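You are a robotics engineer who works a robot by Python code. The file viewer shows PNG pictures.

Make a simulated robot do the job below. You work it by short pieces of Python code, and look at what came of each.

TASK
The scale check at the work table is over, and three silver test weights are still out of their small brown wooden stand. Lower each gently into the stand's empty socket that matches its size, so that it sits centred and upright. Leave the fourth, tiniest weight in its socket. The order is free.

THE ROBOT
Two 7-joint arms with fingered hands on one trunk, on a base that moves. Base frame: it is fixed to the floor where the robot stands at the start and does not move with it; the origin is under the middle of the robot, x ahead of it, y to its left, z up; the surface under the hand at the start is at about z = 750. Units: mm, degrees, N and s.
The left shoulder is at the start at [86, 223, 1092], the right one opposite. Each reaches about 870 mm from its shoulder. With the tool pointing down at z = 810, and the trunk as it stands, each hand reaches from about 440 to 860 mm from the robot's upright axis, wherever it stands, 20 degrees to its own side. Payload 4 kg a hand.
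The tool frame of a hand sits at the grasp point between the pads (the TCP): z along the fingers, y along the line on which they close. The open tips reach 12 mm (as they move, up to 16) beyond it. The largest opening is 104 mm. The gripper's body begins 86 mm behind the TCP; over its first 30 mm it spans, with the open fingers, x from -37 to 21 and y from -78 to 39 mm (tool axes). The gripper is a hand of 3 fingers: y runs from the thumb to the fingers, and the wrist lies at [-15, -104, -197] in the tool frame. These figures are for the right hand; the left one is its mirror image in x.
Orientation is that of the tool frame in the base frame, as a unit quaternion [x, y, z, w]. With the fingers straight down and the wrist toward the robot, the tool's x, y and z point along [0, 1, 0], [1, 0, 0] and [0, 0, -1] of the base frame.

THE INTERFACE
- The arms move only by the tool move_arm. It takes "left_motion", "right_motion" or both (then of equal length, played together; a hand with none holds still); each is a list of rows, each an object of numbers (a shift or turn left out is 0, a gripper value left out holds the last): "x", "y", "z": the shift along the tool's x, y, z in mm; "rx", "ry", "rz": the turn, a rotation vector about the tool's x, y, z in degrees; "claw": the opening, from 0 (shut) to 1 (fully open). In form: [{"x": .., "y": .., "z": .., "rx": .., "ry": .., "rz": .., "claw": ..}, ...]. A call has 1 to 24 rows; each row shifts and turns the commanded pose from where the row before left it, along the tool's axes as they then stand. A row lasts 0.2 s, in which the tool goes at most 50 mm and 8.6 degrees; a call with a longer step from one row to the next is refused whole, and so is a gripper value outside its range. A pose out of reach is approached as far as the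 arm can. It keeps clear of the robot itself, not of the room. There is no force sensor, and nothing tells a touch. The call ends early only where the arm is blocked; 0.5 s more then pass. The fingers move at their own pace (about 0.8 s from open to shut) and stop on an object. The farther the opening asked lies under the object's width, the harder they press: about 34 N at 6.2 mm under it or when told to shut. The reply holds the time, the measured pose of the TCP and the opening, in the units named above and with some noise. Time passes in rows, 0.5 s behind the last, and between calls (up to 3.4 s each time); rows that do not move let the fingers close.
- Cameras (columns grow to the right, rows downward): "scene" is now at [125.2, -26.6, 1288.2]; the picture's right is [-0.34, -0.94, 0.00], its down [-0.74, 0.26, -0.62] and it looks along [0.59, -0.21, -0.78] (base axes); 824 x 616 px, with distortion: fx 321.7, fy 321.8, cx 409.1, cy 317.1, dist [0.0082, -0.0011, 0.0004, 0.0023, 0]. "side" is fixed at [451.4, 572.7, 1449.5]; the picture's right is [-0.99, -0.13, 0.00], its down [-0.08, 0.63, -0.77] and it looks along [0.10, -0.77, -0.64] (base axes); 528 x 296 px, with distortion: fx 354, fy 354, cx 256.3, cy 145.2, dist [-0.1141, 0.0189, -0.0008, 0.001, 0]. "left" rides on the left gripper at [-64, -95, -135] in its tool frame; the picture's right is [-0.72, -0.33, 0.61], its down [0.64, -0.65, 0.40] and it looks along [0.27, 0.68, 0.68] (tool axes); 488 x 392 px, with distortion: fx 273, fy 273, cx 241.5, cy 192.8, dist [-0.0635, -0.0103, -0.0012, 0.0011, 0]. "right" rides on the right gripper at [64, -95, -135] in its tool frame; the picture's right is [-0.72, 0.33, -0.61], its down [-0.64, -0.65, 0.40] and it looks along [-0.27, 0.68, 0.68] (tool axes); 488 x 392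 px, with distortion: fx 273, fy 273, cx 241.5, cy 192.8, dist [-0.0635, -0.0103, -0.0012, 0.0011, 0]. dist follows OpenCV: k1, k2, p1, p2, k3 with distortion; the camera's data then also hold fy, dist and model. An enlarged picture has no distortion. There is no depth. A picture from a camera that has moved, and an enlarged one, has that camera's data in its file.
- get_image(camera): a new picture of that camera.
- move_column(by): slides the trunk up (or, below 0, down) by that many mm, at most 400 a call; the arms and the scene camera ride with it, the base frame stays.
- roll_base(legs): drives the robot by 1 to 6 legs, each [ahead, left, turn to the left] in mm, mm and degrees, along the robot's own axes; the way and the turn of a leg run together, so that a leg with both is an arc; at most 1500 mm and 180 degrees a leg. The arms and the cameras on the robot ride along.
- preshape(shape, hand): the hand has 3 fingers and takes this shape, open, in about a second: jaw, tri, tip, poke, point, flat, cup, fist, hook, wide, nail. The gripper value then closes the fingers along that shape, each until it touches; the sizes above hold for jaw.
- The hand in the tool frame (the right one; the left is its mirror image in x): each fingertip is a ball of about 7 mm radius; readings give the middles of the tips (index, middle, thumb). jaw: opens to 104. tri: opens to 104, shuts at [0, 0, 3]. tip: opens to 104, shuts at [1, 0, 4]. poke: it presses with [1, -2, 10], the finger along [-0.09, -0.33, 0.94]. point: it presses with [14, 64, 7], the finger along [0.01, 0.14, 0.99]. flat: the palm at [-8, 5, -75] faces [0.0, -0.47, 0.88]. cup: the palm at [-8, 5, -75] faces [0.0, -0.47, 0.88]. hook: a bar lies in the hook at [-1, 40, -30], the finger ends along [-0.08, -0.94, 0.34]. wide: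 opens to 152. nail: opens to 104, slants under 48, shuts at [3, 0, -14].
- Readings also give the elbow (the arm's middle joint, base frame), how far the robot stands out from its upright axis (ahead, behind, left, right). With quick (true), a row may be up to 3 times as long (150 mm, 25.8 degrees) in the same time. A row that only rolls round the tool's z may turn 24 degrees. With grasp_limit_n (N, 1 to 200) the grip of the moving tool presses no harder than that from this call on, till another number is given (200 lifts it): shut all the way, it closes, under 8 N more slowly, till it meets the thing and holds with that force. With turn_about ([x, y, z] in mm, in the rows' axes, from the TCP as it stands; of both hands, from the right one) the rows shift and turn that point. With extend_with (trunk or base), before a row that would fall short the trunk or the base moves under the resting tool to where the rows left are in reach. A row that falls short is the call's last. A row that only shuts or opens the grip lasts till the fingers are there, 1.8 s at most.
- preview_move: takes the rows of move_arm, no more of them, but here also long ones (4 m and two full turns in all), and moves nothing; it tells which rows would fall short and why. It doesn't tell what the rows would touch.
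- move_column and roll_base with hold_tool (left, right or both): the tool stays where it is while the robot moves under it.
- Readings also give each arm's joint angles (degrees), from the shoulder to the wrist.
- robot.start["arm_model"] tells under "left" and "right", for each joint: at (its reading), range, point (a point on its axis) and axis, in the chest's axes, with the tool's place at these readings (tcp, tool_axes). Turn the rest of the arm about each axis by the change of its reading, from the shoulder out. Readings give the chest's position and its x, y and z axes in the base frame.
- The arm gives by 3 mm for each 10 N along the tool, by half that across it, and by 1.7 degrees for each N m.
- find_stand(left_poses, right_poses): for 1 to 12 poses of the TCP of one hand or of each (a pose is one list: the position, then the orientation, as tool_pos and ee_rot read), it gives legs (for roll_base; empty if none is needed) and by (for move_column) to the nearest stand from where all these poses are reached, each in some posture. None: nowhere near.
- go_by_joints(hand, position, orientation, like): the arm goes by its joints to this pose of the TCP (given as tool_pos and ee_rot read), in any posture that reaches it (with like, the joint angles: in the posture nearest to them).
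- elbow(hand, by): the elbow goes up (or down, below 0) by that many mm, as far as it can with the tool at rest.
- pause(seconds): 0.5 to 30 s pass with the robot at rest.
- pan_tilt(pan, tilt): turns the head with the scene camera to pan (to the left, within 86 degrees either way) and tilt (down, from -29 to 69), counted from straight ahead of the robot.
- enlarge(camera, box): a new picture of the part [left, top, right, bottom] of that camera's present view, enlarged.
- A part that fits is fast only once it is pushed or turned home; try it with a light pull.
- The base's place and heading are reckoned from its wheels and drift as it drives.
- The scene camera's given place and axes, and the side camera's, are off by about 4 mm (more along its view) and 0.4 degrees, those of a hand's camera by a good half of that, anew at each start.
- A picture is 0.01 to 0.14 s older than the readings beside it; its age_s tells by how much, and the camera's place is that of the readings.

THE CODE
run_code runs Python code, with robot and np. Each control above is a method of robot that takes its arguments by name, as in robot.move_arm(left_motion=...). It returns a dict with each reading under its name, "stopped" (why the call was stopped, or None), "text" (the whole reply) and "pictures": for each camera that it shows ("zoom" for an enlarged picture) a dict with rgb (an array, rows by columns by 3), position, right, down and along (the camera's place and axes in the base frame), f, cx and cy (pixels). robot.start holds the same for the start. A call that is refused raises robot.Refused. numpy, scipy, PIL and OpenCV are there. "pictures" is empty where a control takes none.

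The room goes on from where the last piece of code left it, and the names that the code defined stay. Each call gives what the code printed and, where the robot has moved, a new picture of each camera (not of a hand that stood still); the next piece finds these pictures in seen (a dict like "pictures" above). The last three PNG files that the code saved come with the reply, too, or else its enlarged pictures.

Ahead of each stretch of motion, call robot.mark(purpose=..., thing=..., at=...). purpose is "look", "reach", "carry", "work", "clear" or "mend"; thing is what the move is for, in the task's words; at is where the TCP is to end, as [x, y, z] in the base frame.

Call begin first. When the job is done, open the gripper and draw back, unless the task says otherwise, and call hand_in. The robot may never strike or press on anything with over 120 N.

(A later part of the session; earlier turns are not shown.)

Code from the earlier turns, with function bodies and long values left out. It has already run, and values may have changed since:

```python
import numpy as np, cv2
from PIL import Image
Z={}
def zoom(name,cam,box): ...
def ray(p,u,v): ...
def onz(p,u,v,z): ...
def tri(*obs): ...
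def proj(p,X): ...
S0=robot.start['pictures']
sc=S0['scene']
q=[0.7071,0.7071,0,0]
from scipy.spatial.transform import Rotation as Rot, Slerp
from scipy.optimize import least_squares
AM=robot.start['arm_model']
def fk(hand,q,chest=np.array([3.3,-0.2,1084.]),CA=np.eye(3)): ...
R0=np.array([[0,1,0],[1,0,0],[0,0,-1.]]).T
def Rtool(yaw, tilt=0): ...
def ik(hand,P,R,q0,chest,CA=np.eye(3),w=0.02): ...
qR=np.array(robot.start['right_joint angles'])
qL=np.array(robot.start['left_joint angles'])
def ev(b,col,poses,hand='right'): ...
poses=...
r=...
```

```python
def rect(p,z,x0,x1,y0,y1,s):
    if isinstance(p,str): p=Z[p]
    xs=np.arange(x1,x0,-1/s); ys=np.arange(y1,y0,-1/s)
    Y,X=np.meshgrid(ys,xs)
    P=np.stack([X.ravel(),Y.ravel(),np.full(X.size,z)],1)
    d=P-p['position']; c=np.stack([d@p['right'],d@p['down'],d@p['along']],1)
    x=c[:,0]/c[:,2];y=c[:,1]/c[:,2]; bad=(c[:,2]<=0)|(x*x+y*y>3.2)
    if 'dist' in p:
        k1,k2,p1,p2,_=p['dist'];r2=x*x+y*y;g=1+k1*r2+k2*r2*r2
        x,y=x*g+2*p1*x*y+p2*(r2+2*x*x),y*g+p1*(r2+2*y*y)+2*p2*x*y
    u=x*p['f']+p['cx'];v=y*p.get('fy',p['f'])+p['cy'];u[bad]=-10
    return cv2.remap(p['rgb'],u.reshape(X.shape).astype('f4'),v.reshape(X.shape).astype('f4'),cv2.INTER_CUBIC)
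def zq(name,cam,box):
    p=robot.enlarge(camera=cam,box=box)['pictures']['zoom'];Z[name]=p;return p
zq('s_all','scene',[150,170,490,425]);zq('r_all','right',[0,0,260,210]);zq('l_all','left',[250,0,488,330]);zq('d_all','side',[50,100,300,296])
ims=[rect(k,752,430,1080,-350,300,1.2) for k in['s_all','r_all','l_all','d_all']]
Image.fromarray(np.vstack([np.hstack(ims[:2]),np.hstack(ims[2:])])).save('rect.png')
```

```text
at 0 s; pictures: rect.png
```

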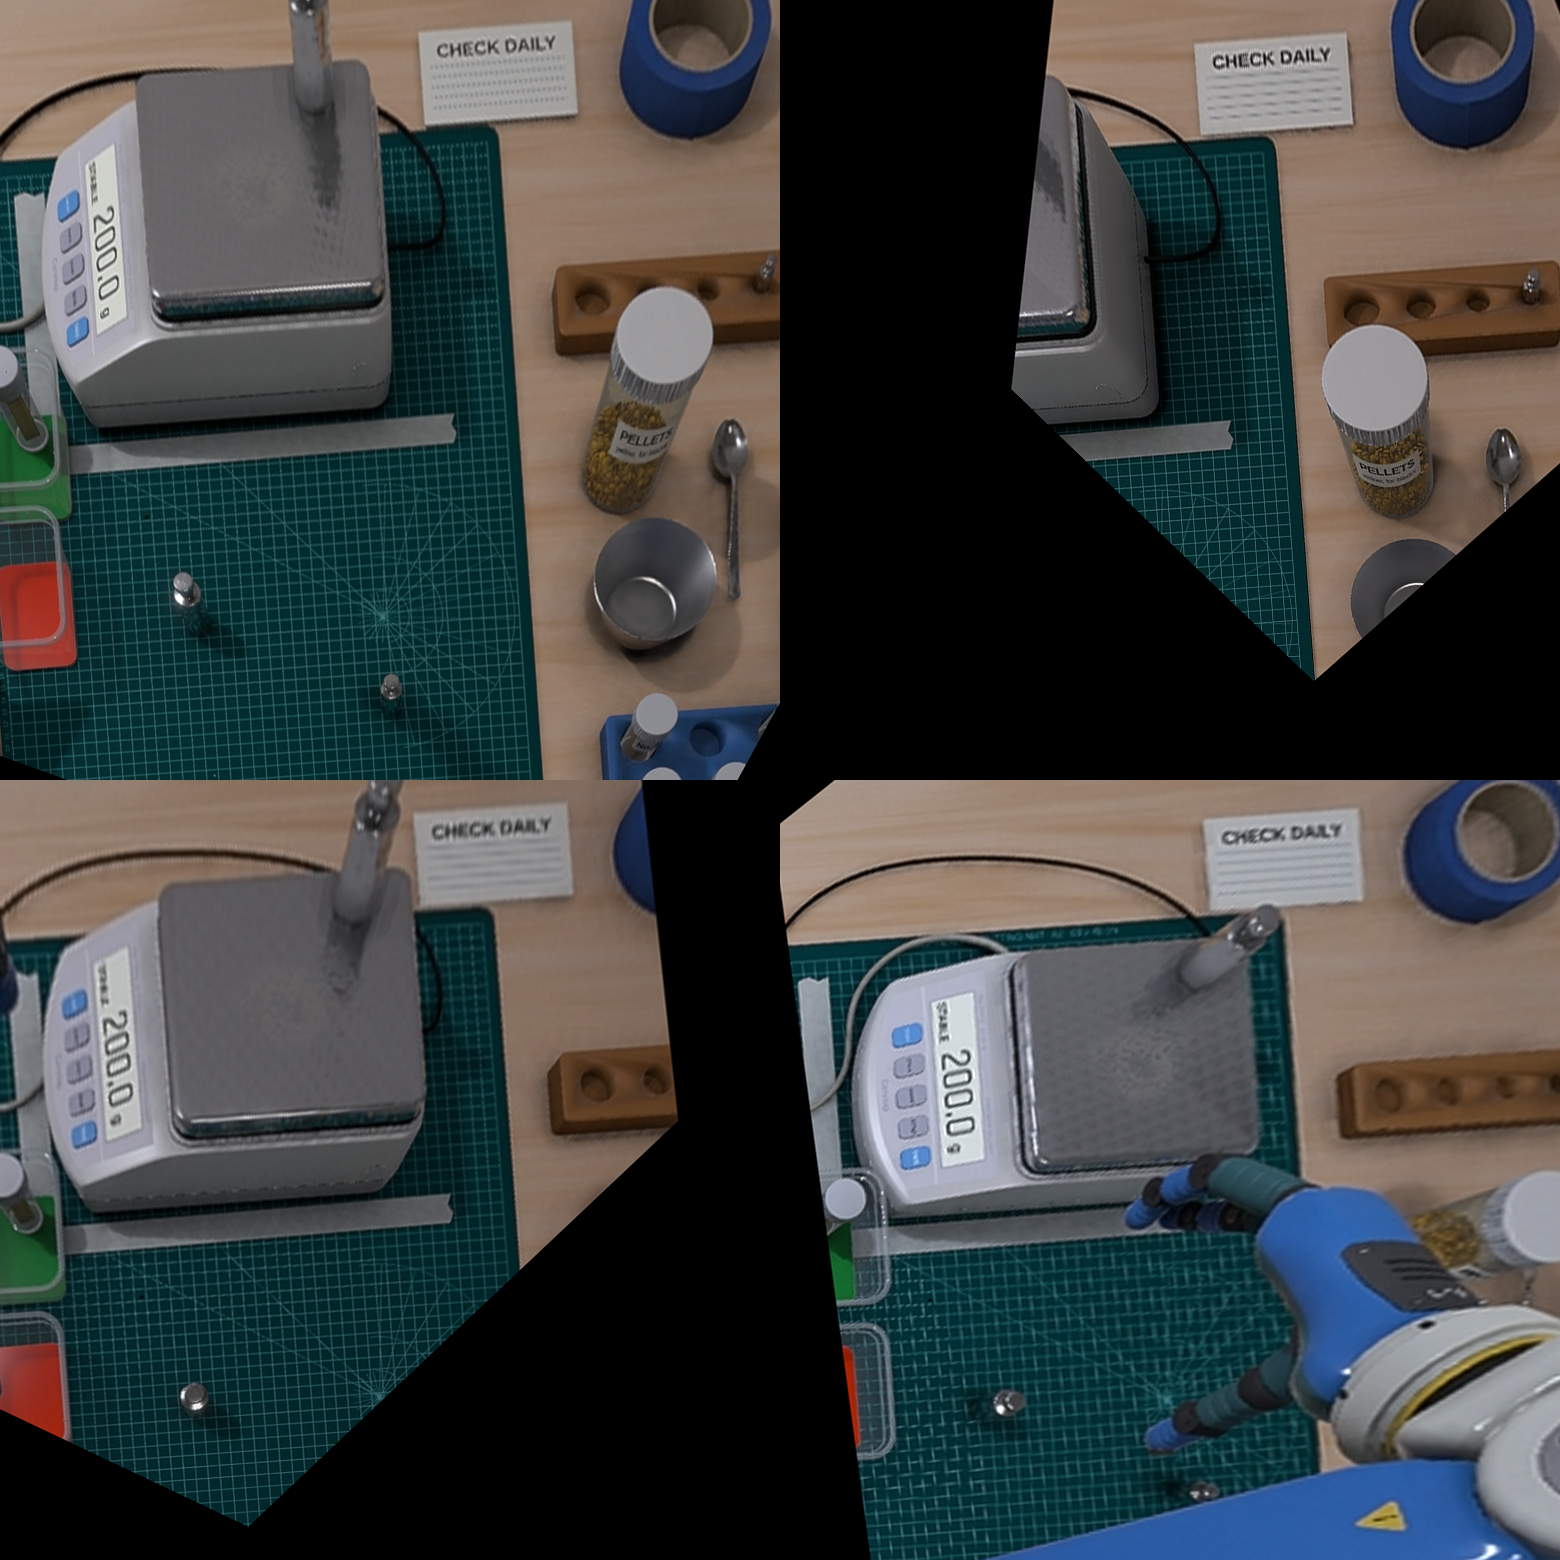

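```python
def camof(name): return {'s':'scene','r':'right','l':'left','d':'side'}[name[0]]
CORR={k:np.zeros(6) for k in['scene','right','left','side']}
def cor(name,c=None):
    p=dict(Z[name]); c=CORR[camof(name)] if c is None else c
    A=np.stack([p['right'],p['down'],p['along']],1); U,_,Vt=np.linalg.svd(A);A=U@Vt
    p['position']=p['position']+A@c[:3]; A=A@Rot.from_rotvec(np.radians(c[3:])).as_matrix()
    p['right'],p['down'],p['along']=A.T
    return p
def rp(name,col,row):
    return proj(name,np.array([1080-row/1.2,300-col/1.2,752.]))[0]
man={'cTL':{'s_all':(419,31),'r_all':(415,43),'l_all':(415,33),'d_all':(423,38)},
'cTR':{'s_all':(572,21),'r_all':(567,33),'l_all':(568,23),'d_all':(578,28)},
'cBL':{'s_all':(426,124),'r_all':(421,135),'l_all':(420,126),'d_all':(429,128)},
'cBR':{'s_all':(577,113),'r_all':(572,126),'l_all':(573,115),'d_all':(584,120)},
't1':{'s_all':(453,413),'r_all':(451,420),'l_all':(450,413)},
't2':{'s_all':(455,443),'r_all':(452,448),'l_all':(452,443)},
'star':{'s_all':(383,617),'l_all':(378,618),'d_all':(387,623)},
'dot':{'s_all':(146,517),'l_all':(141,517),'d_all':(150,520)}}
man={k:[(n,*rp(n,*c)) for n,c in v.items()] for k,v in man.items()}
pts3={'big':[('s_scale',358,181),('l_scale',180,142),('d_scale',227,49)],'mid':[('s_mat',130,257),('l_mid',218,168),('d_mat',199,211)],
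'small':[('s_mat',668,301),('d_mat',332,43)],'k1':[('s_stand',203,354),('r_stand',129,105),('d_stand',208,208)],'k2':[('r_stand',213,177),('d_stand',226,162)],
'k3':[('s_stand',425,294),('r_stand',292,239),('d_stand',241,121)],'tiny':[('s_stand',522,237),('r_stand',376,277),('d_stand',252,69)]}
cams=['scene','right','left','side']
SIG={'scene':[3,3,5,.3,.3,.3],'side':[3,3,5,.3,.3,.3],'right':[1.7,1.7,2.8,.17,.17,.17],'left':[1.7,1.7,2.8,.17,.17,.17]}
def perr(p,X,uv):
    d=(np.atleast_2d(X)-p['position'])@p['along']
    return ((proj(p,X)-uv)*(d/p['f'])[:,None]).ravel()
def matX(m,uv):
    uv=np.atleast_2d(uv);c,s=np.cos(np.radians(m[2])),np.sin(np.radians(m[2]));a=uv[:,0]*m[4];b=uv[:,1]*m[5]
    return np.stack([m[0]+c*a-s*b,m[1]+s*a+c*b,np.full(len(uv),m[3])],1)
GR={}
MAT=np.array([563,-18,3.9,752.5,10,10.])
PT={k:tri(*v)[0] for k,v in {**man,**pts3}.items()}
def BA():
    global MAT
    keys=list(PT); allp={**man,**pts3}
    x0=np.r_[np.concatenate([CORR[c] for c in cams]),MAT,np.concatenate([PT[k] for k in keys])]
    def f(x):
        C={c:x[6*i:6*i+6] for i,c in enumerate(cams)};m=x[24:30];out=[C[c]/SIG[c] for c in cams]
        cache={}
        def g(n):
            if n not in cache: cache[n]=cor(n,C[camof(n)])
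            return cache[n]
        out.append((m-[563,-18,3.9,752.5,10,10])/[30,30,5,3,1,1])
        for i,k in enumerate(keys):
            X=x[30+3*i:33+3*i]
            for n,u,v in allp[k]: out.append(perr(g(n),X,np.array([u,v]))/(0.7 if k in man else 0.4))
            if k in man: out.append([(X[2]-m[3]+(2 if k[0]=='c' else 0))/(1 if k[0]=='c' else .3)])
        for n,(uv,px) in GR.items(): out.append(perr(g(n),matX(m,uv),px)/0.15)
        return np.concatenate(out)
    s=least_squares(f,x0,loss='soft_l1');x=s.x
    for i,c in enumerate(cams): CORR[c]=x[6*i:6*i+6];print(c,CORR[c].round(2))
    MAT=x[24:30];print('mat',MAT.round(3),'cost',s.cost,len(s.fun))
    for i,k in enumerate(keys): PT[k]=x[30+3*i:33+3*i]
    print({k:v.round(1).tolist() for k,v in PT.items()})
BA()
def matrect(p,m,u0,u1,v0,v1,n=30):
    us=np.arange(u0*n,u1*n)/n;vs=np.arange(v0*n,v1*n)/n
    V,U=np.meshgrid(vs,us);P=matX(m,np.stack([U.ravel(),V.ravel()],1))
    d=P-p['position']; c=np.stack([d@p['right'],d@p['down'],d@p['along']],1)
    u=c[:,0]/c[:,2]*p['f']+p['cx'];v=c[:,1]/c[:,2]*p['f']+p['cy'];u[c[:,2]<=0]=-10
    return cv2.remap(p['rgb'],u.reshape(U.shape).astype('f4'),v.reshape(U.shape).astype('f4'),cv2.INTER_LINEAR),U,V
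m=MAT.copy();m[:2]=PT['star'][:2]
im,U,V=matrect(cor('s_all'),m,-10,10,-10,25)
g=im[...,1].astype(float);g-=cv2.GaussianBlur(g,(0,0),10)
for ax,W in((1,U[:,0]),(0,V[0])):
    pr=np.clip(g,-10,20).mean(ax);fs=np.linspace(.7,1.4,701);a=[abs((pr*np.exp(2j*np.pi*f*W)).sum()) for f in fs];f=fs[np.argmax(a)]
    print('pitch',10/f,'phase',np.angle((pr*np.exp(2j*np.pi*f*W)).sum())/2/np.pi)
Image.fromarray(im[::-1,::-1]).save('mr.png')
```

```text
scene [-0.7  -0.91 -1.45 -0.26 -0.09  0.01]
right [ 0.21 -0.58 -0.1  -0.05  0.1   0.28]
left [ 1.31  0.21 -0.36 -0.1   0.07 -0.03]
side [-0.04  0.71 -1.59 -0.17 -0.21 -0.19]
mat [563.    -18.      3.9   752.549  10.     10.   ] cost 13.875490815944069 132
{'cTL': [1050.8, -46.0, 750.8], 'cTR': [1058.9, -173.6, 750.8], 'cBL': [974.7, -50.8, 750.5], 'cBR': [981.6, -177.6, 751.2], 't1': [733.1, -75.1, 752.5], 't2': [708.5, -76.7, 752.5], 'star': [563.3, -16.1, 752.6], 'dot': [647.1, 181.0, 752.6], 'big': [868.2, 30.1, 884.4], 'mid': [557.0, 136.5, 792.8], 'small': [487.6, -23.7, 784.5], 'k1': [813.0, -187.5, 762.7], 'k2': [815.9, -235.7, 762.2], 'k3': [820.0, -281.8, 762.7], 'tiny': [822.7, -323.6, 778.1]}
pitch 10.010010010010012 phase 0.38697332719074223
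pitch 9.980039920159681 phase -0.3638198120292886
at 0 s; pictures: mr.png
```

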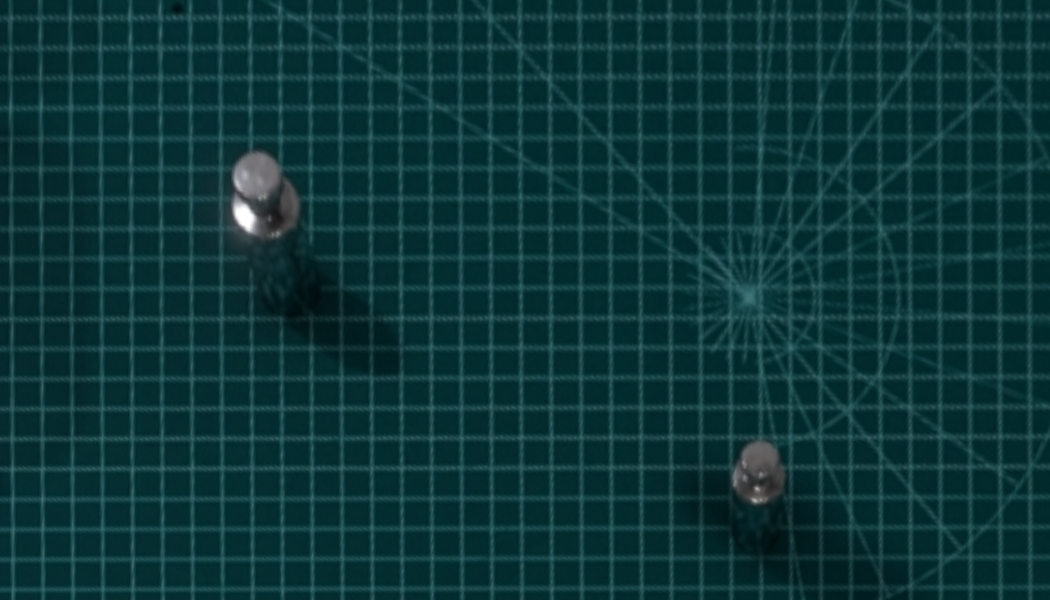

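```python
MAT[:2]=matX(m,[0.387,-0.364])[0][:2]
def grid(name,p=None,m=None,step=2,n=30,rng=(-26,42,-13,31),minc=2.0):
    p=cor(name) if p is None else p; m=MAT if m is None else m
    im,U,V=matrect(p,m,*rng,n=n);f=im.astype(float)
    fb=cv2.GaussianBlur(f,(0,0),1.5)
    ok=(fb[...,1]>fb[...,0]*1.35+4)&(fb[...,2]>fb[...,0]*1.3+4)&(abs(fb[...,1]-fb[...,2])<0.2*fb[...,1]+3)
    g=f[...,1];uv=[];px=[];ds=[]
    w=np.hanning(2*n+1);t=np.arange(-n,n+1)/n
    for i in range(rng[0]+2,rng[1]-1,step):
        for j in range(rng[2]+2,rng[3]-1,step):
            a=(i-rng[0])*n;b=(j-rng[2])*n
            if not ok[a-n-8:a+n+9,b-n-8:b+n+9].all(): continue
            P=g[a-n-n//2:a+n+n//2+1,b-n-n//2:b+n+n//2+1];d=[]
            for pr in (np.median(P[:,n//2:-(n//2)],1),np.median(P[n//2:-(n//2)],0)):
                tt=np.arange(len(pr))/n-1.5;ww=np.hanning(len(pr));pr=pr-(pr*ww).sum()/ww.sum()
                c1=(pr*ww*np.exp(2j*np.pi*tt)).sum()/ww.sum();c2=(pr*ww*np.exp(4j*np.pi*tt)).sum()/ww.sum()
                d1=np.angle(c1)/2/np.pi;d2=np.angle(c2*np.exp(-4j*np.pi*d1))/4/np.pi
                if abs(c1)<minc*0.5 or abs(d2)>0.04: break
                d.append(d1+d2*0.7)
            if len(d)<2: continue
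            uv.append([i,j]);ds.append(d);px.append(proj(p,matX(m,[i+d[0],j+d[1]]))[0])
    ds=np.array(ds)*10
    if len(ds): print(name,len(uv),'mean',ds.mean(0).round(2),'sd',ds.std(0).round(2),'max',abs(ds).max(0).round(2))
    return np.array(uv,float),np.array(px)
zq('r_mat','right',[0,0,170,190]);zq('l_mat','left',[290,150,488,392]);zq('l_mat2','left',[340,30,488,170]);zq('d_mat2','side',[170,160,300,290]);zq('d_mat3','side',[100,150,260,215])
zq('s_m1','scene',[155,290,430,490]);zq('s_m2','scene',[290,205,400,300])
for it in range(2):
    for n in['s_m1','s_m2','r_mat','l_mat','l_mat2','d_mat2','d_mat3']:
        uv,px=grid(n)
        if len(uv): GR[n]=(uv,px)
    BA()
```

```text
s_m1 250 mean [-0.27 -0.35] sd [0.25 0.43] max [0.87 1.42]
s_m2 48 mean [0.4  0.56] sd [0.33 0.27] max [1.23 1.1 ]
r_mat 63 mean [1.22 0.22] sd [0.52 0.14] max [2.43 0.56]
l_mat 116 mean [-0.17 -0.1 ] sd [0.61 0.41] max [1.48 0.92]
l_mat2 37 mean [1.17 0.81] sd [0.32 0.63] max [1.58 2.2 ]
d_mat2 134 mean [0.96 0.79] sd [0.57 0.35] max [2.18 1.37]
d_mat3 42 mean [1.44 1.24] sd [0.28 0.19] max [2.02 1.57]
scene [-0.75 -3.68 -1.74 -0.43  0.01 -0.12]
right [ 0.5  -1.04 -0.09 -0.04 -0.05  0.06]
left [ 2.66  1.67 -0.12  0.11  0.31 -0.08]
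side [-0.11  1.44  3.98 -0.01 -0.   -0.18]
mat [565.556 -20.792   4.11  754.821   9.94    9.94 ] cost 129.42633908693364 1512
{'cTL': [1041.9, -47.0, 754.4], 'cTR': [1049.4, -173.2, 755.0], 'cBL': [967.3, -52.1, 753.8], 'cBR': [973.4, -177.4, 755.3], 't1': [729.4, -76.0, 754.8], 't2': [705.0, -77.5, 754.9], 'star': [561.0, -17.4, 754.9], 'dot': [643.9, 178.3, 754.9], 'big': [862.0, 28.9, 886.7], 'mid': [554.4, 134.5, 795.9], 'small': [485.1, -24.8, 787.9], 'k1': [806.7, -187.2, 767.0], 'k2': [809.4, -234.8, 766.7], 'k3': [813.2, -280.3, 767.6], 'tiny': [815.7, -321.5, 783.1]}
s_m1 251 mean [0.   0.01] sd [0.06 0.04] max [0.17 0.36]
s_m2 48 mean [-0.02 -0.04] sd [0.04 0.04] max [0.2  0.12]
r_mat 61 mean [0.01 0.  ] sd [0.06 0.03] max [0.15 0.08]
l_mat 113 mean [ 0.01 -0.01] sd [0.08 0.05] max [0.19 0.19]
l_mat2 37 mean [-0.05  0.03] sd [0.07 0.04] max [0.22 0.13]
d_mat2 128 mean [ 0.02 -0.03] sd [0.08 0.07] max [0.33 0.21]
d_mat3 40 mean [-0.08  0.12] sd [0.07 0.07] max [0.26 0.38]
scene [-0.75 -3.66 -1.72 -0.43  0.01 -0.11]
right [ 0.51 -1.06 -0.08 -0.04 -0.05  0.06]
left [ 2.66  1.68 -0.1   0.12  0.31 -0.08]
side [-0.06  1.43  3.98 -0.01 -0.   -0.17]
mat [565.558 -20.793   4.108 754.819   9.94    9.94 ] cost 129.9659961179724 1488
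{'cTL': [1041.9, -47.1, 754.4], 'cTR': [1049.4, -173.2, 755.0], 'cBL': [967.4, -52.2, 753.8], 'cBR': [973.4, -177.4, 755.3], 't1': [729.4, -76.0, 754.8], 't2': [705.0, -77.5, 754.9], 'star': [561.0, -17.4, 754.9], 'dot': [643.9, 178.3, 754.9], 'big': [862.0, 28.9, 886.7], 'mid': [554.4, 134.5, 795.9], 'small': [485.1, -24.8, 787.9], 'k1': [806.7, -187.2, 767.0], 'k2': [809.4, -234.8, 766.7], 'k3': [813.2, -280.3, 767.6], 'tiny': [815.7, -321.5, 783.1]}
at 0 s; pictures: 030_zoom.png, 031_zoom.png, 032_zoom.png
```

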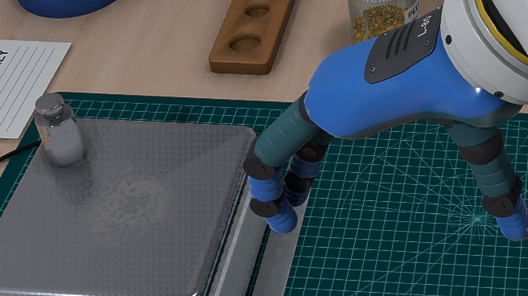

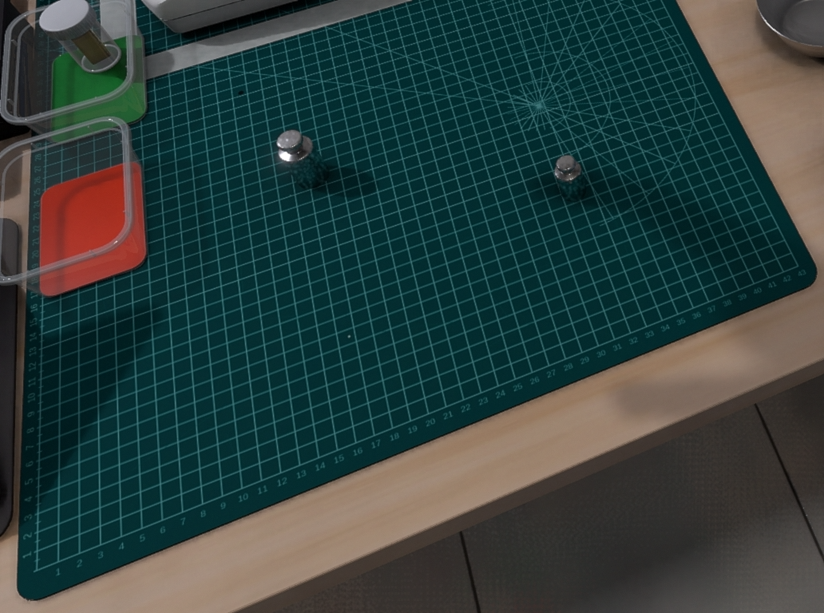

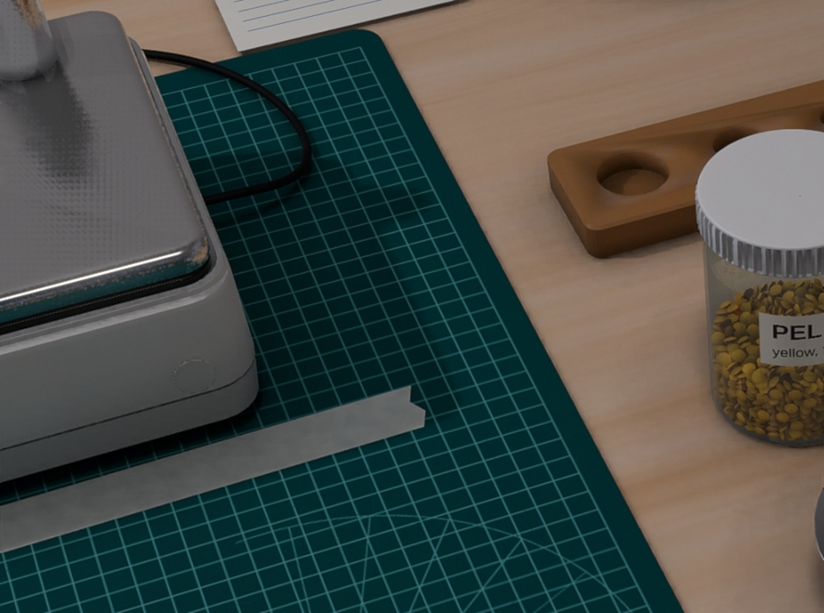

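```python
def circ(C,r,n=90,ax=None):
    t=np.linspace(0,2*np.pi,n);ax=np.array([0,0,1.]) if ax is None else np.array(ax)/np.linalg.norm(ax)
    e1=np.cross([0,1,0.],ax);e1/=np.linalg.norm(e1);e2=np.cross(ax,e1)
    return np.array(C)+r*(np.outer(np.cos(t),e1)+np.outer(np.sin(t),e2))
def overlay(p,curves,box=None,k=1,gain=1.0,dots=True):
    if isinstance(p,str): p=cor(p)
    im=np.clip(p['rgb'].astype(float)*gain,0,255).astype('u1')
    x0=y0=0
    if box is not None: x0,y0,x1,y1=[int(a) for a in box];x0=max(x0,0);y0=max(y0,0);im=im[y0:y1,x0:x1]
    im=cv2.resize(im,None,fx=k,fy=k,interpolation=cv2.INTER_CUBIC)
    cols=[(255,0,0),(0,255,0),(255,255,0),(0,255,255),(255,0,255)]
    for i,c in enumerate(curves):
        for u,v in proj(p,c):
            cv2.circle(im,(int(round(((u-x0+.5)*k-.5)*16)),int(round(((v-y0+.5)*k-.5)*16))),12,cols[i%5],-1,cv2.LINE_AA,4)
    return im
def fitc(obs,C,r,fixz=None,fixxy=None):
    def un(x):
        c=x[:3].copy()
        if fixz is not None:c[2]=fixz
        if fixxy is not None:c[:2]=fixxy
        return c,x[3]
    def f(x):
        c,r=un(x);o=[]
        for n,pts in obs.items():
            p=cor(n)
            for u,v in pts:o.append(np.linalg.norm(onz(p,u,v,c[2])[:2]-c[:2])-r)
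        return np.r_[o,1e-4*(x[:3]-C)]
    s=least_squares(f,np.r_[C,r]);c,r=un(s.x);return c.round(2),round(r,2),np.abs(s.fun).max().round(2)
zm=MAT[3]
a=fitc({'s_small':[(386,481),(410,489),(435,490),(465,483),(490,463),(502,432)]},np.array([485,-25,zm]),8.5,fixz=zm);print('small bottom',a)
print('small shoulder',fitc({'s_small':[(338,335),(348,362),(370,378),(400,383),(440,371),(465,345),(471,318),(455,285)]},np.array([485,-25,780]),8.5,fixxy=PT['small'][:2]))
print('small knob',fitc({'s_small':[(348,292),(365,260),(398,250),(428,261),(441,288),(425,317),(392,327),(360,316)]},np.array([485,-25,788]),6,fixxy=PT['small'][:2]))
print('mid bottom',fitc({'s_mid':[(395,445),(420,459),(455,464),(500,452),(535,424),(553,385)]},np.array([554,135,zm]),11,fixz=zm))
print('mid shoulder',fitc({'s_mid':[(289,277),(300,306),(330,322),(370,322),(420,302),(455,268),(465,232),(450,200),(420,188)]},np.array([554,135,788]),11,fixxy=PT['mid'][:2]))
print('mid knob',fitc({'s_mid':[(283,220),(300,182),(355,157),(392,168),(407,195),(385,235),(330,255),(295,246)]},np.array([554,135,796]),8,fixxy=PT['mid'][:2]))
print('big bottom',fitc({'s_scale':[(370,343),(385,352),(405,355),(430,349),(447,336),(452,322)],'l_scale':[(222,294),(240,299),(265,290),(283,272),(289,255)],'d_scale':[(226,115),(243,121),(260,116),(266,105)]},np.array([862,29,830]),13))
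print('big shoulder',fitc({'s_scale':[(328,226),(338,240),(365,245),(398,235),(414,216),(405,201)],'l_scale':[(160,195),(170,210),(195,206),(225,184),(237,155),(228,141)]},np.array([862,29,875]),13))
print('k1',fitc({'s_stand2':[(132,366),(150,337),(190,324),(228,335),(242,360),(222,383),(182,392),(146,384)],'r_stand':[(98,90),(110,79),(135,86),(155,105),(159,122),(147,130),(122,124),(103,106)]},PT['k1'],15))
print('k3',fitc({'s_stand2':[(468,275),(480,259),(505,253),(530,260),(539,274),(527,289),(502,295),(477,289)],'r_stand':[(275,230),(283,223),(297,228),(308,245),(301,255),(285,250)]},PT['k3'],10))
print('k2',fitc({'r_stand':[(192,166),(201,157),(220,164),(233,178),(235,190),(226,197),(208,191),(196,179)]},PT['k2'],12,fixz=767))
print('k1 floor',fitc({'s_stand2':[(140,374),(160,358),(190,352),(215,355),(236,368)]},PT['k1']-[0,0,8],15,fixxy=PT['k1'][:2]))
```

```text
small bottom (array([485.11, -24.84, 754.82]), np.float64(8.66), np.float64(0.16))
small shoulder (array([485.13, -24.82, 779.07]), np.float64(8.14), np.float64(0.14))
small knob (array([485.13, -24.82, 787.44]), np.float64(5.62), np.float64(0.36))
mid bottom (array([553.84, 134.4 , 754.82]), np.float64(10.31), np.float64(0.18))
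mid shoulder (array([554.44, 134.49, 785.96]), np.float64(10.35), np.float64(0.15))
mid knob (array([554.44, 134.49, 796.17]), np.float64(7.26), np.float64(0.31))
big bottom (array([862.51,  29.03, 833.47]), np.float64(13.15), np.float64(1.43))
big shoulder (array([862.34,  29.05, 873.32]), np.float64(13.08), np.float64(0.62))
k1 (array([ 806.25, -187.33,  768.  ]), np.float64(14.25), np.float64(1.62))
k3 (array([ 811.78, -280.09,  768.96]), np.float64(9.36), np.float64(1.02))
k2 (array([ 809.32, -235.1 ,  767.  ]), np.float64(10.69), np.float64(0.86))
k1 floor (array([ 806.72, -187.25,  759.18]), np.float64(14.42), np.float64(0.1))
at 0 s; pictures: none, as the robot has not moved
```

```python
LOG=[]
def show(r):
    global last
    last=r;LOG.append(r)
    for k in['stopped','clock','right_tool_pos','right_ee_rot','right_opening','right_fingertips','right_joint angles','right_elbow','robot x, y, heading','chest position']: print(k,r.get(k))
robot.mark(purpose='reach',thing='small test weight',at=[485,-25,771])
r=robot.move_column(by=70);show(r)
r=robot.roll_base(legs=[[125,20,0]]);show(r);print(r['text'])
```

```text
stopped None
clock 1.4
right_tool_pos [526.9, -326.8, 1047.4]
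right_ee_rot [0.707, 0.707, 0.0, -0.001]
right_opening 103.8
right_fingertips [[5.7, 57.9, 3.0], [-10.9, 58.9, 3.3], [-0.2, -59.2, 2.1]]
right_joint angles [30.0, 54.4, 6.0, 120.5, 54.0, -105.4, 29.1]
right_elbow [232.4, -471.6, 1019.9]
robot x, y, heading [-1.2, 3.1, 0.2]
chest position [2.3, -1.0, 1154.8]
stopped None
clock 3.4
right_tool_pos [646.8, -306.7, 1048.3]
right_ee_rot [0.707, 0.707, 0.0, -0.001]
right_opening 103.8
right_fingertips [[5.7, 57.9, 3.0], [-10.9, 58.9, 3.3], [-0.2, -59.2, 2.1]]
right_joint angles [30.1, 54.4, 6.0, 120.5, 54.0, -105.5, 29.1]
right_elbow [353.8, -452.3, 1022.9]
robot x, y, heading [117.0, 20.4, -0.0]
chest position [123.0, 18.5, 1154.0]
clock: 3.4
left_tool_pos: [683.0, 216.4, 1075.2]
left_ee_rot: [0.707, 0.707, 0.0, -0.002]
left_opening: 103.7
left_shape: jaw
left_fingertips: [[-5.9, 58.4, 2.6], [10.8, 58.5, 3.2], [-0.3, -58.7, 2.2]]
left_joint angles: [49.6, 40.1, -10.5, 117.0, 42.7, -115.3, 39.6]
left_elbow: [453.6, 405.1, 1033.2]
right_tool_pos: [646.8, -306.7, 1048.3]
right_ee_rot: [0.707, 0.707, 0.0, -0.001]
right_opening: 103.8
right_shape: jaw
right_fingertips: [[5.7, 57.9, 3.0], [-10.9, 58.9, 3.3], [-0.2, -59.2, 2.1]]
right_joint angles: [30.1, 54.4, 6.0, 120.5, 54.0, -105.5, 29.1]
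right_elbow: [353.8, -452.3, 1022.9]
trunk travel left (down, up): [-570.0, 370.0]
robot x, y, heading: [117.0, 20.4, -0.0]
stands out: [637.0, 337.0, 464.0, 553.0]
chest position: [123.0, 18.5, 1154.0]
chest axes: [[1.0, -0.0003, -0.0019], [0.0003, 1.0, 0.0006], [0.0019, -0.0006, 1.0]]
head pan, tilt: [-19.7, 51.3]
at 3 s; pictures: scene, right, left, side
```

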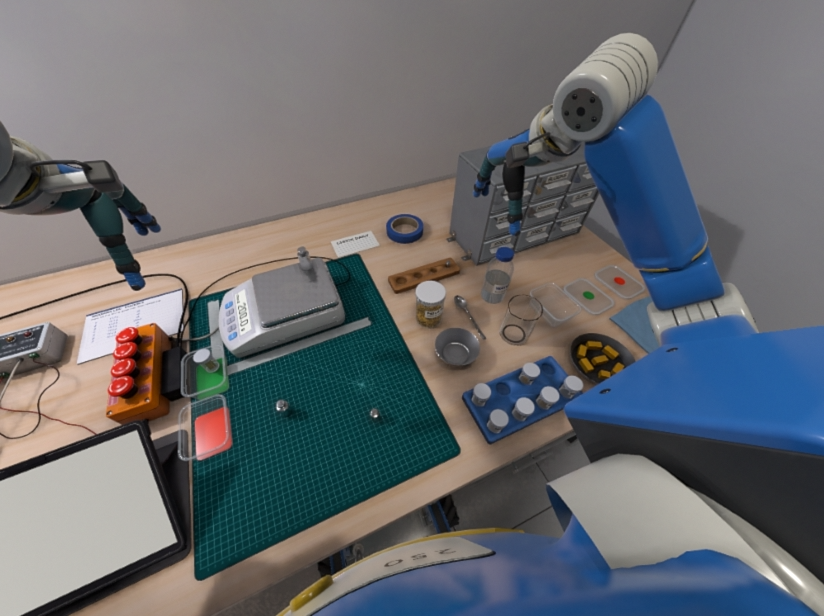

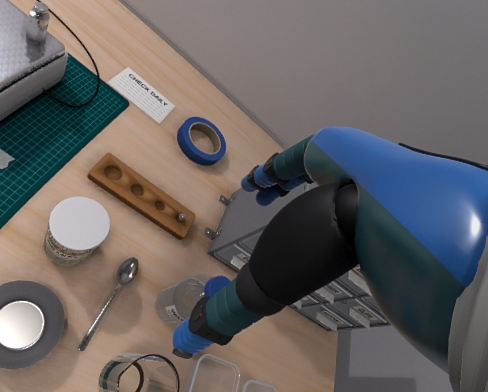

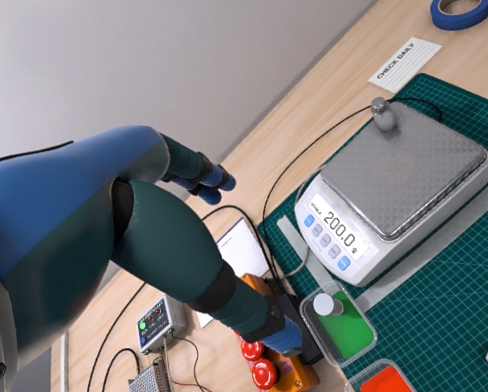

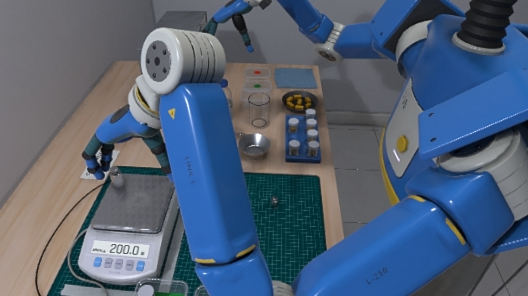

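```python
for k,v in seen.items(): print(k,v['position'],v['right'],v['along'])
zq('s2_m1','scene',[190,340,465,580]);zq('s2_m2','scene',[310,250,430,370]);zq('r2_mat','right',[0,40,140,230]);zq('l2_mat','left',[350,180,488,392]);zq('l2_mat2','left',[390,60,488,160])
G2={}
for n in['s2_m1','s2_m2','r2_mat','l2_mat','l2_mat2']:
    G2[n]=grid(n)
zoom('r2_stand','right',[80,145,200,245]);zoom('s2_stand','scene',[382,245,468,305]);zoom('s2_tab','scene',[0,400,220,616])
```

```text
scene [ 245.5   -7.3 1358.2] [-0.3381 -0.9411  0.    ] [ 0.5869 -0.2109 -0.7817]
right [ 552.  -242.5 1182.6] [ 0.3282 -0.7193  0.6123] [ 0.6828 -0.2674 -0.68  ]
left [ 587.6  151.9 1211.2] [-0.3279 -0.7174 -0.6145] [ 0.6828  0.2696 -0.6791]
side [ 451.4  572.7 1449.5] [-0.9911 -0.1334  0.    ] [ 0.103  -0.7652 -0.6356]
s2_m1 260 mean [ 0.24 -0.  ] sd [0.14 0.13] max [0.58 0.33]
s2_m2 66 mean [ 0.4  -0.04] sd [0.13 0.1 ] max [0.66 0.29]
r2_mat 36 mean [-0.93 -0.18] sd [0.18 0.25] max [1.3  0.64]
l2_mat 43 mean [-0.82  1.13] sd [0.23 0.19] max [1.18 1.43]
l2_mat2 11 mean [-0.36  0.66] sd [0.11 0.04] max [0.53 0.72]
r2_stand (392, 488, 3) {'position': array([ 552. , -242.5, 1182.6]), 'right': array([ 0.3282, -0.7193,  0.6123]), 'down': array([-0.6527, -0.6413, -0.4033]), 'along': array([ 0.6828, -0.2674, -0.68  ]), 'f': 1038.0, 'cx': 639.7, 'cy': 186.4, 'age_s': 0.035}
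s2_stand (613, 824, 3) {'position': array([ 245.5,   -7.3, 1358.2]), 'right': array([-0.3381, -0.9411,  0.    ]), 'down': array([-0.7357,  0.2643, -0.6236]), 'along': array([ 0.5869, -0.2109, -0.7817]), 'f': 3084.2, 'cx': 259.8, 'cy': 710.2, 'age_s': 0.042}
s2_tab (613, 824, 3) {'position': array([ 245.5,   -7.3, 1358.2]), 'right': array([-0.3381, -0.9411,  0.    ]), 'down': array([-0.7357,  0.2643, -0.6236]), 'along': array([ 0.5869, -0.2109, -0.7817]), 'f': 919.3, 'cx': 1215.0, 'cy': -235.1, 'age_s': 0.042}
at 3 s; pictures: r2_stand.png, s2_stand.png, s2_tab.png
```

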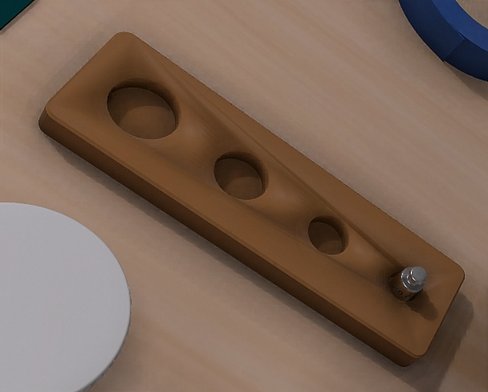

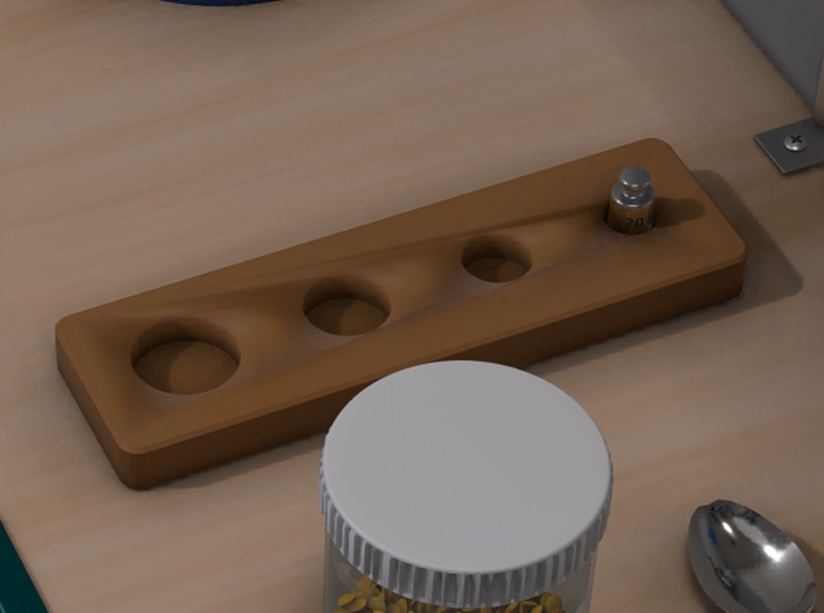

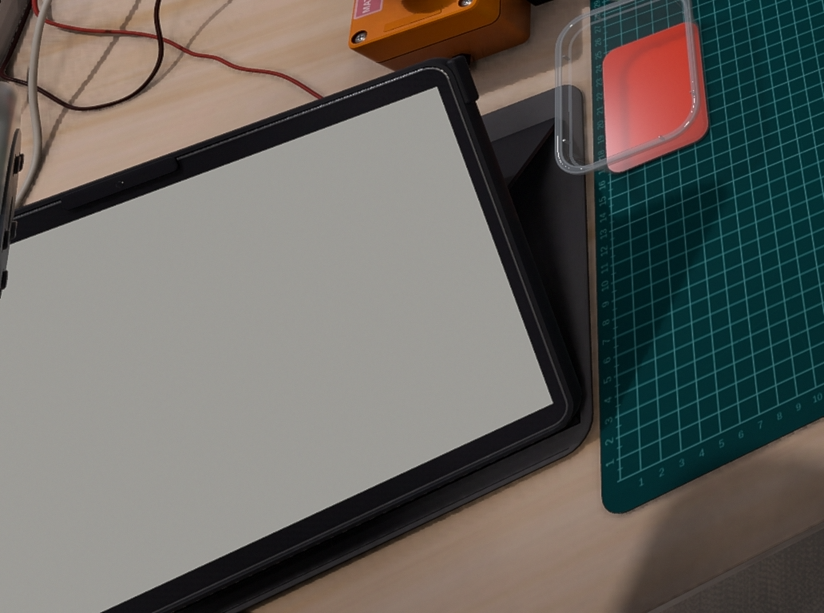

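```python
SHOT={}   # per-shot noise
DR=np.zeros(3)
def shot(n): return n.split('_')[0]
def cor(name,c=None,sn=None,dr=None):
    p=dict(Z[name]); c=CORR[camof(name)] if c is None else c
    sn=SHOT.get(shot(name),np.zeros(6)) if sn is None else sn; dr=DR if dr is None else dr
    A=np.stack([p['right'],p['down'],p['along']],1); U,_,Vt=np.linalg.svd(A);A=U@Vt
    c=c+sn
    P=p['position']+A@c[:3]; A=A@Rot.from_rotvec(np.radians(c[3:])).as_matrix()
    if len(shot(name))==1 or name[0]=='d':
        Rz=Rot.from_euler('z',dr[2],degrees=True).as_matrix();P=Rz@P+[dr[0],dr[1],0];A=Rz@A
    p['position']=P;p['right'],p['down'],p['along']=A.T
    return p
GR.update(G2)
pts3['k1']+=[('r2_stand',143,108),('s2_stand',186,356)]
pts3['k2']+=[('r2_stand',241,175),('s2_stand',347,306)]
pts3['k3']+=[('r2_stand',328,235),('s2_stand',497,258)]
pts3['tiny']+=[('r2_stand',418,274),('s2_stand',635,176)]
def BA(pitch=None,verbose=True):
    global MAT,DR
    keys=list(PT); allp={**man,**pts3}
    shots=sorted({shot(n) for n in GR}|{shot(o[0]) for v in allp.values() for o in v}); shots=[s for s in shots if s[0]!='d']
    x0=np.r_[np.concatenate([CORR[c] for c in cams]),MAT,DR,np.concatenate([SHOT.get(s,np.zeros(6)) for s in shots]),np.concatenate([PT[k] for k in keys])]
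    o=33+6*len(shots)
    def f(x):
        C={c:x[6*i:6*i+6] for i,c in enumerate(cams)};m=x[24:30];dr=x[30:33];out=[C[c]/SIG[c] for c in cams]
        SN={s:x[33+6*i:39+6*i] for i,s in enumerate(shots)}
        out+=[SN[s]/([.3,.3,.3,.03,.03,.03] if s[0]=='s' else [.6,.6,.6,.07,.07,.07]) for s in shots];out.append(dr/[1.5,1.5,.15])
        cache={};cs={}
        def g(n):
            if n not in cache:
                s=shot(n)
                if s not in cs: cs[s]=cor(n,C[camof(n)],SN.get(s,np.zeros(6)),dr)
                q=dict(Z[n]);q.update({k:cs[s][k] for k in('position','right','down','along')});cache[n]=q
            return cache[n]
        out.append((m-[563,-18,3.9,752.5,10,10])/[30,30,5,5,pitch or 1,pitch or 1])
        for i,k in enumerate(keys):
            X=x[o+3*i:o+3+3*i]
            for n,u,v in allp[k]: out.append(perr(g(n),X,np.array([u,v]))/(0.7 if k in man else 0.3))
            if k in man: out.append([(X[2]-m[3]+(1 if k[0]=='c' else 0))/(1 if k[0]=='c' else .3)])
        for n,(uv,px) in GR.items(): out.append(perr(g(n),matX(m,uv),px)/0.15)
        return np.concatenate(out)
    s=least_squares(f,x0,loss='soft_l1',x_scale='jac',max_nfev=25);x=s.x
    sd=np.sqrt(np.diag(np.linalg.inv(s.jac.T@s.jac)))
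    for i,c in enumerate(cams): CORR[c]=x[6*i:6*i+6];print(c,CORR[c].round(2),'+-',sd[6*i:6*i+6].round(2))
    MAT=x[24:30];DR=x[30:33];print('mat',MAT.round(3),sd[24:30].round(2),'dr',DR.round(2),'cost',s.cost,len(s.fun))
    for i,sh in enumerate(shots): SHOT[sh]=x[33+6*i:39+6*i]
    if verbose: print({k:v.round(2).tolist() for k,v in SHOT.items()})
    for i,k in enumerate(keys): PT[k]=x[o+3*i:o+3+3*i]
    print({k:v.round(1).tolist() for k,v in PT.items() if k in pts3})
BA(pitch=0.001);BA()
```

```text
scene [-0.3  -3.06 -3.98 -0.43  0.01 -0.13] +- [1.56 1.71 1.76 0.02 0.07 0.09]
right [ 1.78 -0.7  -0.38 -0.07 -0.05  0.09] +- [1.78 1.44 1.82 0.09 0.07 0.11]
left [ 1.79  2.16  0.53  0.13  0.3  -0.12] +- [1.53 1.81 1.68 0.09 0.08 0.1 ]
side [-0.44  2.37 -0.36  0.   -0.01 -0.17] +- [1.84 1.76 1.63 0.02 0.09 0.08]
mat [565.623 -20.588   4.175 752.901   9.999  10.001] [1.63 1.63 0.12 1.68 0.   0.  ] dr [-0.67 -0.61  0.06] cost 209.95037809902067 2375
{'l': [-0.3, 0.07, -0.5, -0.01, 0.02, 0.03], 'l2': [0.6, 0.1, 0.55, 0.04, 0.01, -0.06], 'r': [-0.11, 0.2, 0.27, 0.02, -0.0, -0.06], 'r2': [0.29, -0.3, -0.3, -0.03, -0.01, 0.11], 's': [0.03, -0.06, -0.01, -0.0, 0.0, 0.0], 's2': [-0.03, 0.04, -0.0, 0.0, -0.0, -0.01]}
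{'big': [863.8, 29.7, 885.6], 'mid': [554.3, 135.6, 794.2], 'small': [484.7, -24.7, 786.2], 'k1': [808.3, -187.7, 765.6], 'k2': [811.6, -235.7, 765.1], 'k3': [815.0, -281.5, 766.0], 'tiny': [817.9, -323.0, 781.4]}
scene [-0.73 -3.64 -2.18 -0.44  0.02 -0.12] +- [1.64 1.64 2.26 0.02 0.08 0.09]
right [ 0.96 -1.27 -0.71 -0.08 -0.06  0.09] +- [1.57 1.77 1.86 0.09 0.07 0.11]
left [ 2.66  1.76  0.22  0.13  0.31 -0.12] +- [1.97 1.6  1.68 0.09 0.08 0.1 ]
side [ 0.13  1.64  3.46  0.01 -0.   -0.17] +- [1.87 1.66 3.34 0.02 0.09 0.08]
mat [565.36  -20.722   4.169 755.028   9.943   9.945] [1.63 1.64 0.12 2.28 0.04 0.04] dr [-0.08 -0.53  0.06] cost 207.99617878822295 2375
{'l': [-0.36, -0.01, -0.61, -0.01, 0.02, 0.03], 'l2': [0.84, 0.17, 0.64, 0.03, 0.01, -0.06], 'r': [-0.07, 0.1, 0.17, 0.02, -0.0, -0.06], 'r2': [0.18, -0.24, -0.21, -0.04, -0.01, 0.11], 's': [0.02, -0.19, -0.15, -0.0, 0.0, 0.0], 's2': [-0.02, 0.16, 0.14, -0.0, -0.0, -0.01]}
{'big': [861.8, 29.3, 886.9], 'mid': [554.1, 134.6, 796.1], 'small': [484.9, -24.8, 788.1], 'k1': [806.6, -186.9, 767.7], 'k2': [810.0, -234.6, 767.2], 'k3': [813.3, -280.2, 768.0], 'tiny': [816.2, -321.5, 783.4]}
at 3 s; pictures: none, as the robot has not moved
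```

```python
BA(pitch=0.001,verbose=False)
CMD={'P':np.array([646.9,-306.8,1048.0]),'R':Rtool(0),'claw':1.0}
def bez(ctrl,t):
    c=[np.array(p,float) for p in ctrl]
    while len(c)>1: c=[(1-t)*a+t*b for a,b in zip(c[:-1],c[1:])]
    return c[0]
def plan(ctrl,R1,n,claw=None,cw=(0.1,0.8),rw=(0.0,0.9),ease=True):
    ctrl=[CMD['P']]+list(ctrl)
    ts=np.linspace(0,1,400);pp=np.array([bez(ctrl,t) for t in ts]);L=np.r_[0,np.cumsum(np.linalg.norm(np.diff(pp,axis=0),axis=1))]
    sl=Slerp([0,1],Rot.from_matrix([CMD['R'],R1]));out=[]
    sm=lambda u:(lambda w:w*w*(3-2*w))(np.clip(u,0,1))
    for i in range(1,n+1):
        u=i/n;s=(0.85*sm(u)+0.15*u) if ease else u
        P=np.array([np.interp(s*L[-1],L,pp[:,k]) for k in range(3)]) if L[-1]>0 else pp[0]
        R=sl(sm((u-rw[0])/(rw[1]-rw[0]))).as_matrix()
        c=None if claw is None else CMD['claw']+(claw-CMD['claw'])*sm((u-cw[0])/(cw[1]-cw[0]))
        out.append((P,R,c))
    return out
def rows(tr):
    P,R=CMD['P'],CMD['R'];o=[]
    for p,r,c in tr:
        d=R.T@(p-P);w=np.degrees(Rot.from_matrix(R.T@r).as_rotvec())
        row=dict(zip(['x','y','z','rx','ry','rz'],[float(round(a,3)) for a in (*d,*w)]))
        if c is not None: row['claw']=float(round(c,4))
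        o.append(row);P,R=p,r
    return o
def go(tr,**kw):
    r=robot.move_arm(right_motion=rows(tr),**kw)
    CMD['P'],CMD['R']=tr[-1][0].copy(),tr[-1][1].copy()
    cs=[c for _,_,c in tr if c is not None]
    if cs: CMD['claw']=cs[-1]
    r['cmd']=dict(CMD);show(r);print('cmd',CMD['P'].round(2));return r
Rg=Rtool(30)
Wp=np.array([484.7,-24.7,0])
Pg=Wp-Rg@np.array([-2.0,1.0,0])+[0,0,812]
tr=plan([[580,-190,1030],Pg+[0,0,130],Pg],Rg,14,claw=0.38)
print(np.array([t[0] for t in tr]).round())
print(robot.preview_move(right_motion=rows(tr))['text'])
```

```text
scene [-0.3  -3.06 -3.98 -0.43  0.01 -0.13] +- [1.56 1.71 1.76 0.02 0.07 0.09]
right [ 1.78 -0.7  -0.38 -0.07 -0.05  0.09] +- [1.78 1.44 1.82 0.09 0.07 0.11]
left [ 1.79  2.16  0.53  0.13  0.3  -0.12] +- [1.53 1.81 1.68 0.09 0.08 0.1 ]
side [-0.44  2.37 -0.36  0.   -0.01 -0.17] +- [1.84 1.76 1.63 0.02 0.09 0.08]
mat [565.624 -20.588   4.175 752.9     9.999  10.001] [1.63 1.63 0.12 1.68 0.   0.  ] dr [-0.67 -0.61  0.06] cost 209.95037827971106 2375
{'big': [863.8, 29.7, 885.6], 'mid': [554.3, 135.6, 794.2], 'small': [484.7, -24.7, 786.2], 'k1': [808.3, -187.7, 765.6], 'k2': [811.6, -235.7, 765.1], 'k3': [815.0, -281.5, 766.0], 'tiny': [817.9, -323.0, 781.4]}
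[[ 642. -298. 1047.]
 [ 632. -281. 1043.]
 [ 619. -258. 1037.]
 [ 602. -229. 1028.]
 [ 584. -197. 1015.]
 [ 564. -164.  999.]
 [ 545. -130.  978.]
 [ 527.  -99.  954.]
 [ 510.  -71.  927.]
 [ 498.  -49.  897.]
 [ 489.  -34.  868.]
 [ 485.  -26.  841.]
 [ 483.  -24.  822.]
 [ 483.  -23.  812.]]
right hand would fall short: row 7, 8, 9, 10 (row 7: joint 4, 6 at its end (1 is at the shoulder); short by 10.0 mm and 1.0 degrees; another posture of the arm reaches the last pose; with extend_with the robot looks for a place from which the rows are in reach)
right fingertips at the last pose, as now bent (base frame): [[529.0, 12.0, 811.0], [538.0, -3.0, 810.0], [431.0, -52.0, 812.0]]
at 3 s; pictures: scene, side
```

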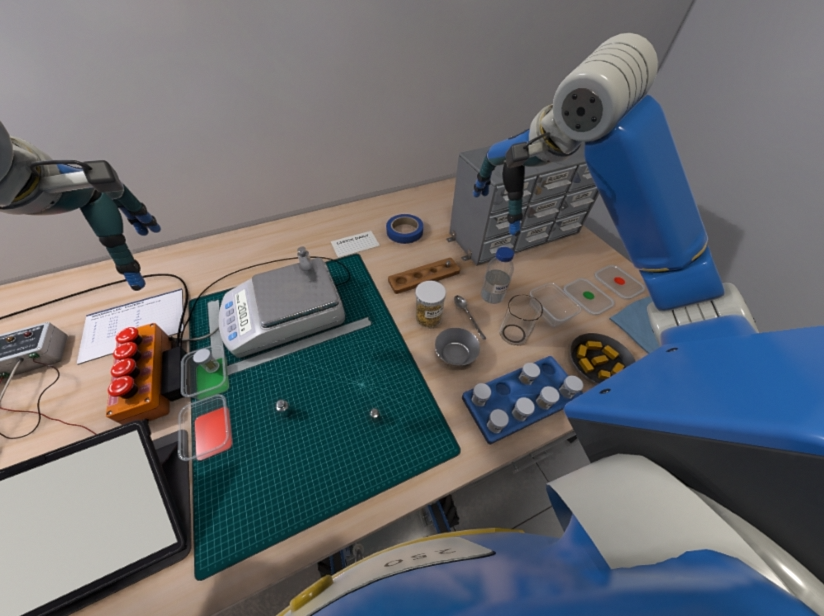

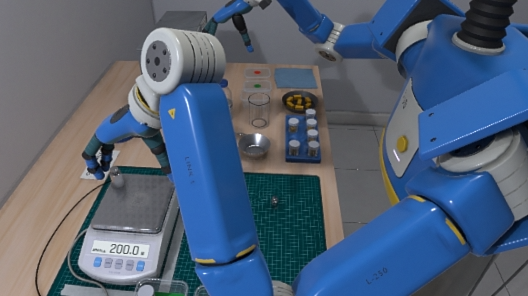

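```python
CH=np.array([123,19,1154.])
def simq(tr,q=None):
    q=np.array(last['right_joint angles']) if q is None else q
    for P,R,c in tr:
        q,e=ik('right',P,R,q,CH);pts=fk('right',q,CH)[2]
        print(P.round(),'e%.1f'%e,q.round(),'elb',pts[3].round(),'wr',pts[5].round())
    return q
for yaw in(45,):
    Rg=Rtool(yaw);Pg=Wp-Rg@np.array([-2.0,1.0,0])+[0,0,812]
    tr=plan([[635,-150,990],Pg+[50,0,70],Pg],Rg,14,claw=0.38)
    simq(tr)
    print(robot.preview_move(right_motion=rows(tr))['text'])
```

```text
[ 646. -298. 1045.] e0.0 [  30.   54.    5.  121.   53. -105.   29.] elb [ 355. -449. 1018.] wr [ 542. -314. 1242.]
[ 644. -280. 1037.] e0.0 [  30.   52.    3.  122.   53. -105.   29.] elb [ 358. -444. 1013.] wr [ 541. -301. 1235.]
[ 640. -256. 1027.] e0.0 [  30.   51.    1.  124.   53. -104.   30.] elb [ 361. -438. 1005.] wr [ 538. -282. 1224.]
[ 633. -226. 1013.] e0.0 [  30.   49.   -3.  127.   52. -103.   29.] elb [ 363. -429.  995.] wr [ 533. -260. 1210.]
[ 622. -194.  995.] e0.0 [  29.   47.   -6.  129.   51. -101.   29.] elb [ 364. -420.  984.] wr [ 526. -237. 1192.]
[ 609. -161.  975.] e0.0 [ 28.  44. -11. 132.  50. -99.  28.] elb [ 362. -410.  971.] wr [ 517. -212. 1172.]
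[ 592. -129.  952.] e0.0 [ 27.  42. -16. 134.  47. -97.  27.] elb [ 358. -400.  957.] wr [ 505. -188. 1149.]
[574. -99. 928.] e0.0 [ 25.  40. -21. 136.  44. -94.  25.] elb [ 351. -391.  944.] wr [ 493. -166. 1125.]
[554. -73. 903.] e0.0 [ 23.  38. -26. 137.  41. -91.  24.] elb [ 342. -383.  931.] wr [ 478. -146. 1100.]
[534. -52. 878.] e0.0 [ 21.  37. -31. 137.  37. -88.  22.] elb [ 330. -378.  920.] wr [ 464. -131. 1075.]
[515. -37. 855.] e0.0 [ 18.  37. -36. 138.  34. -85.  21.] elb [ 316. -375.  911.] wr [ 449. -119. 1052.]
[500. -28. 835.] e0.0 [ 16.  36. -39. 138.  31. -83.  20.] elb [ 302. -374.  904.] wr [ 436. -112. 1032.]
[488. -25. 820.] e0.0 [ 13.  36. -41. 138.  28. -81.  20.] elb [ 288. -375.  899.] wr [ 425. -109. 1017.]
[483. -24. 812.] e0.0 [ 12.  36. -42. 138.  26. -80.  19.] elb [ 281. -376.  897.] wr [ 419. -108. 1009.]
every row is in reach
right fingertips at the last pose, as now bent (base frame): [[518.0, 22.0, 810.0], [531.0, 11.0, 809.0], [440.0, -65.0, 811.0]]
at 3 s; pictures: scene, side
```

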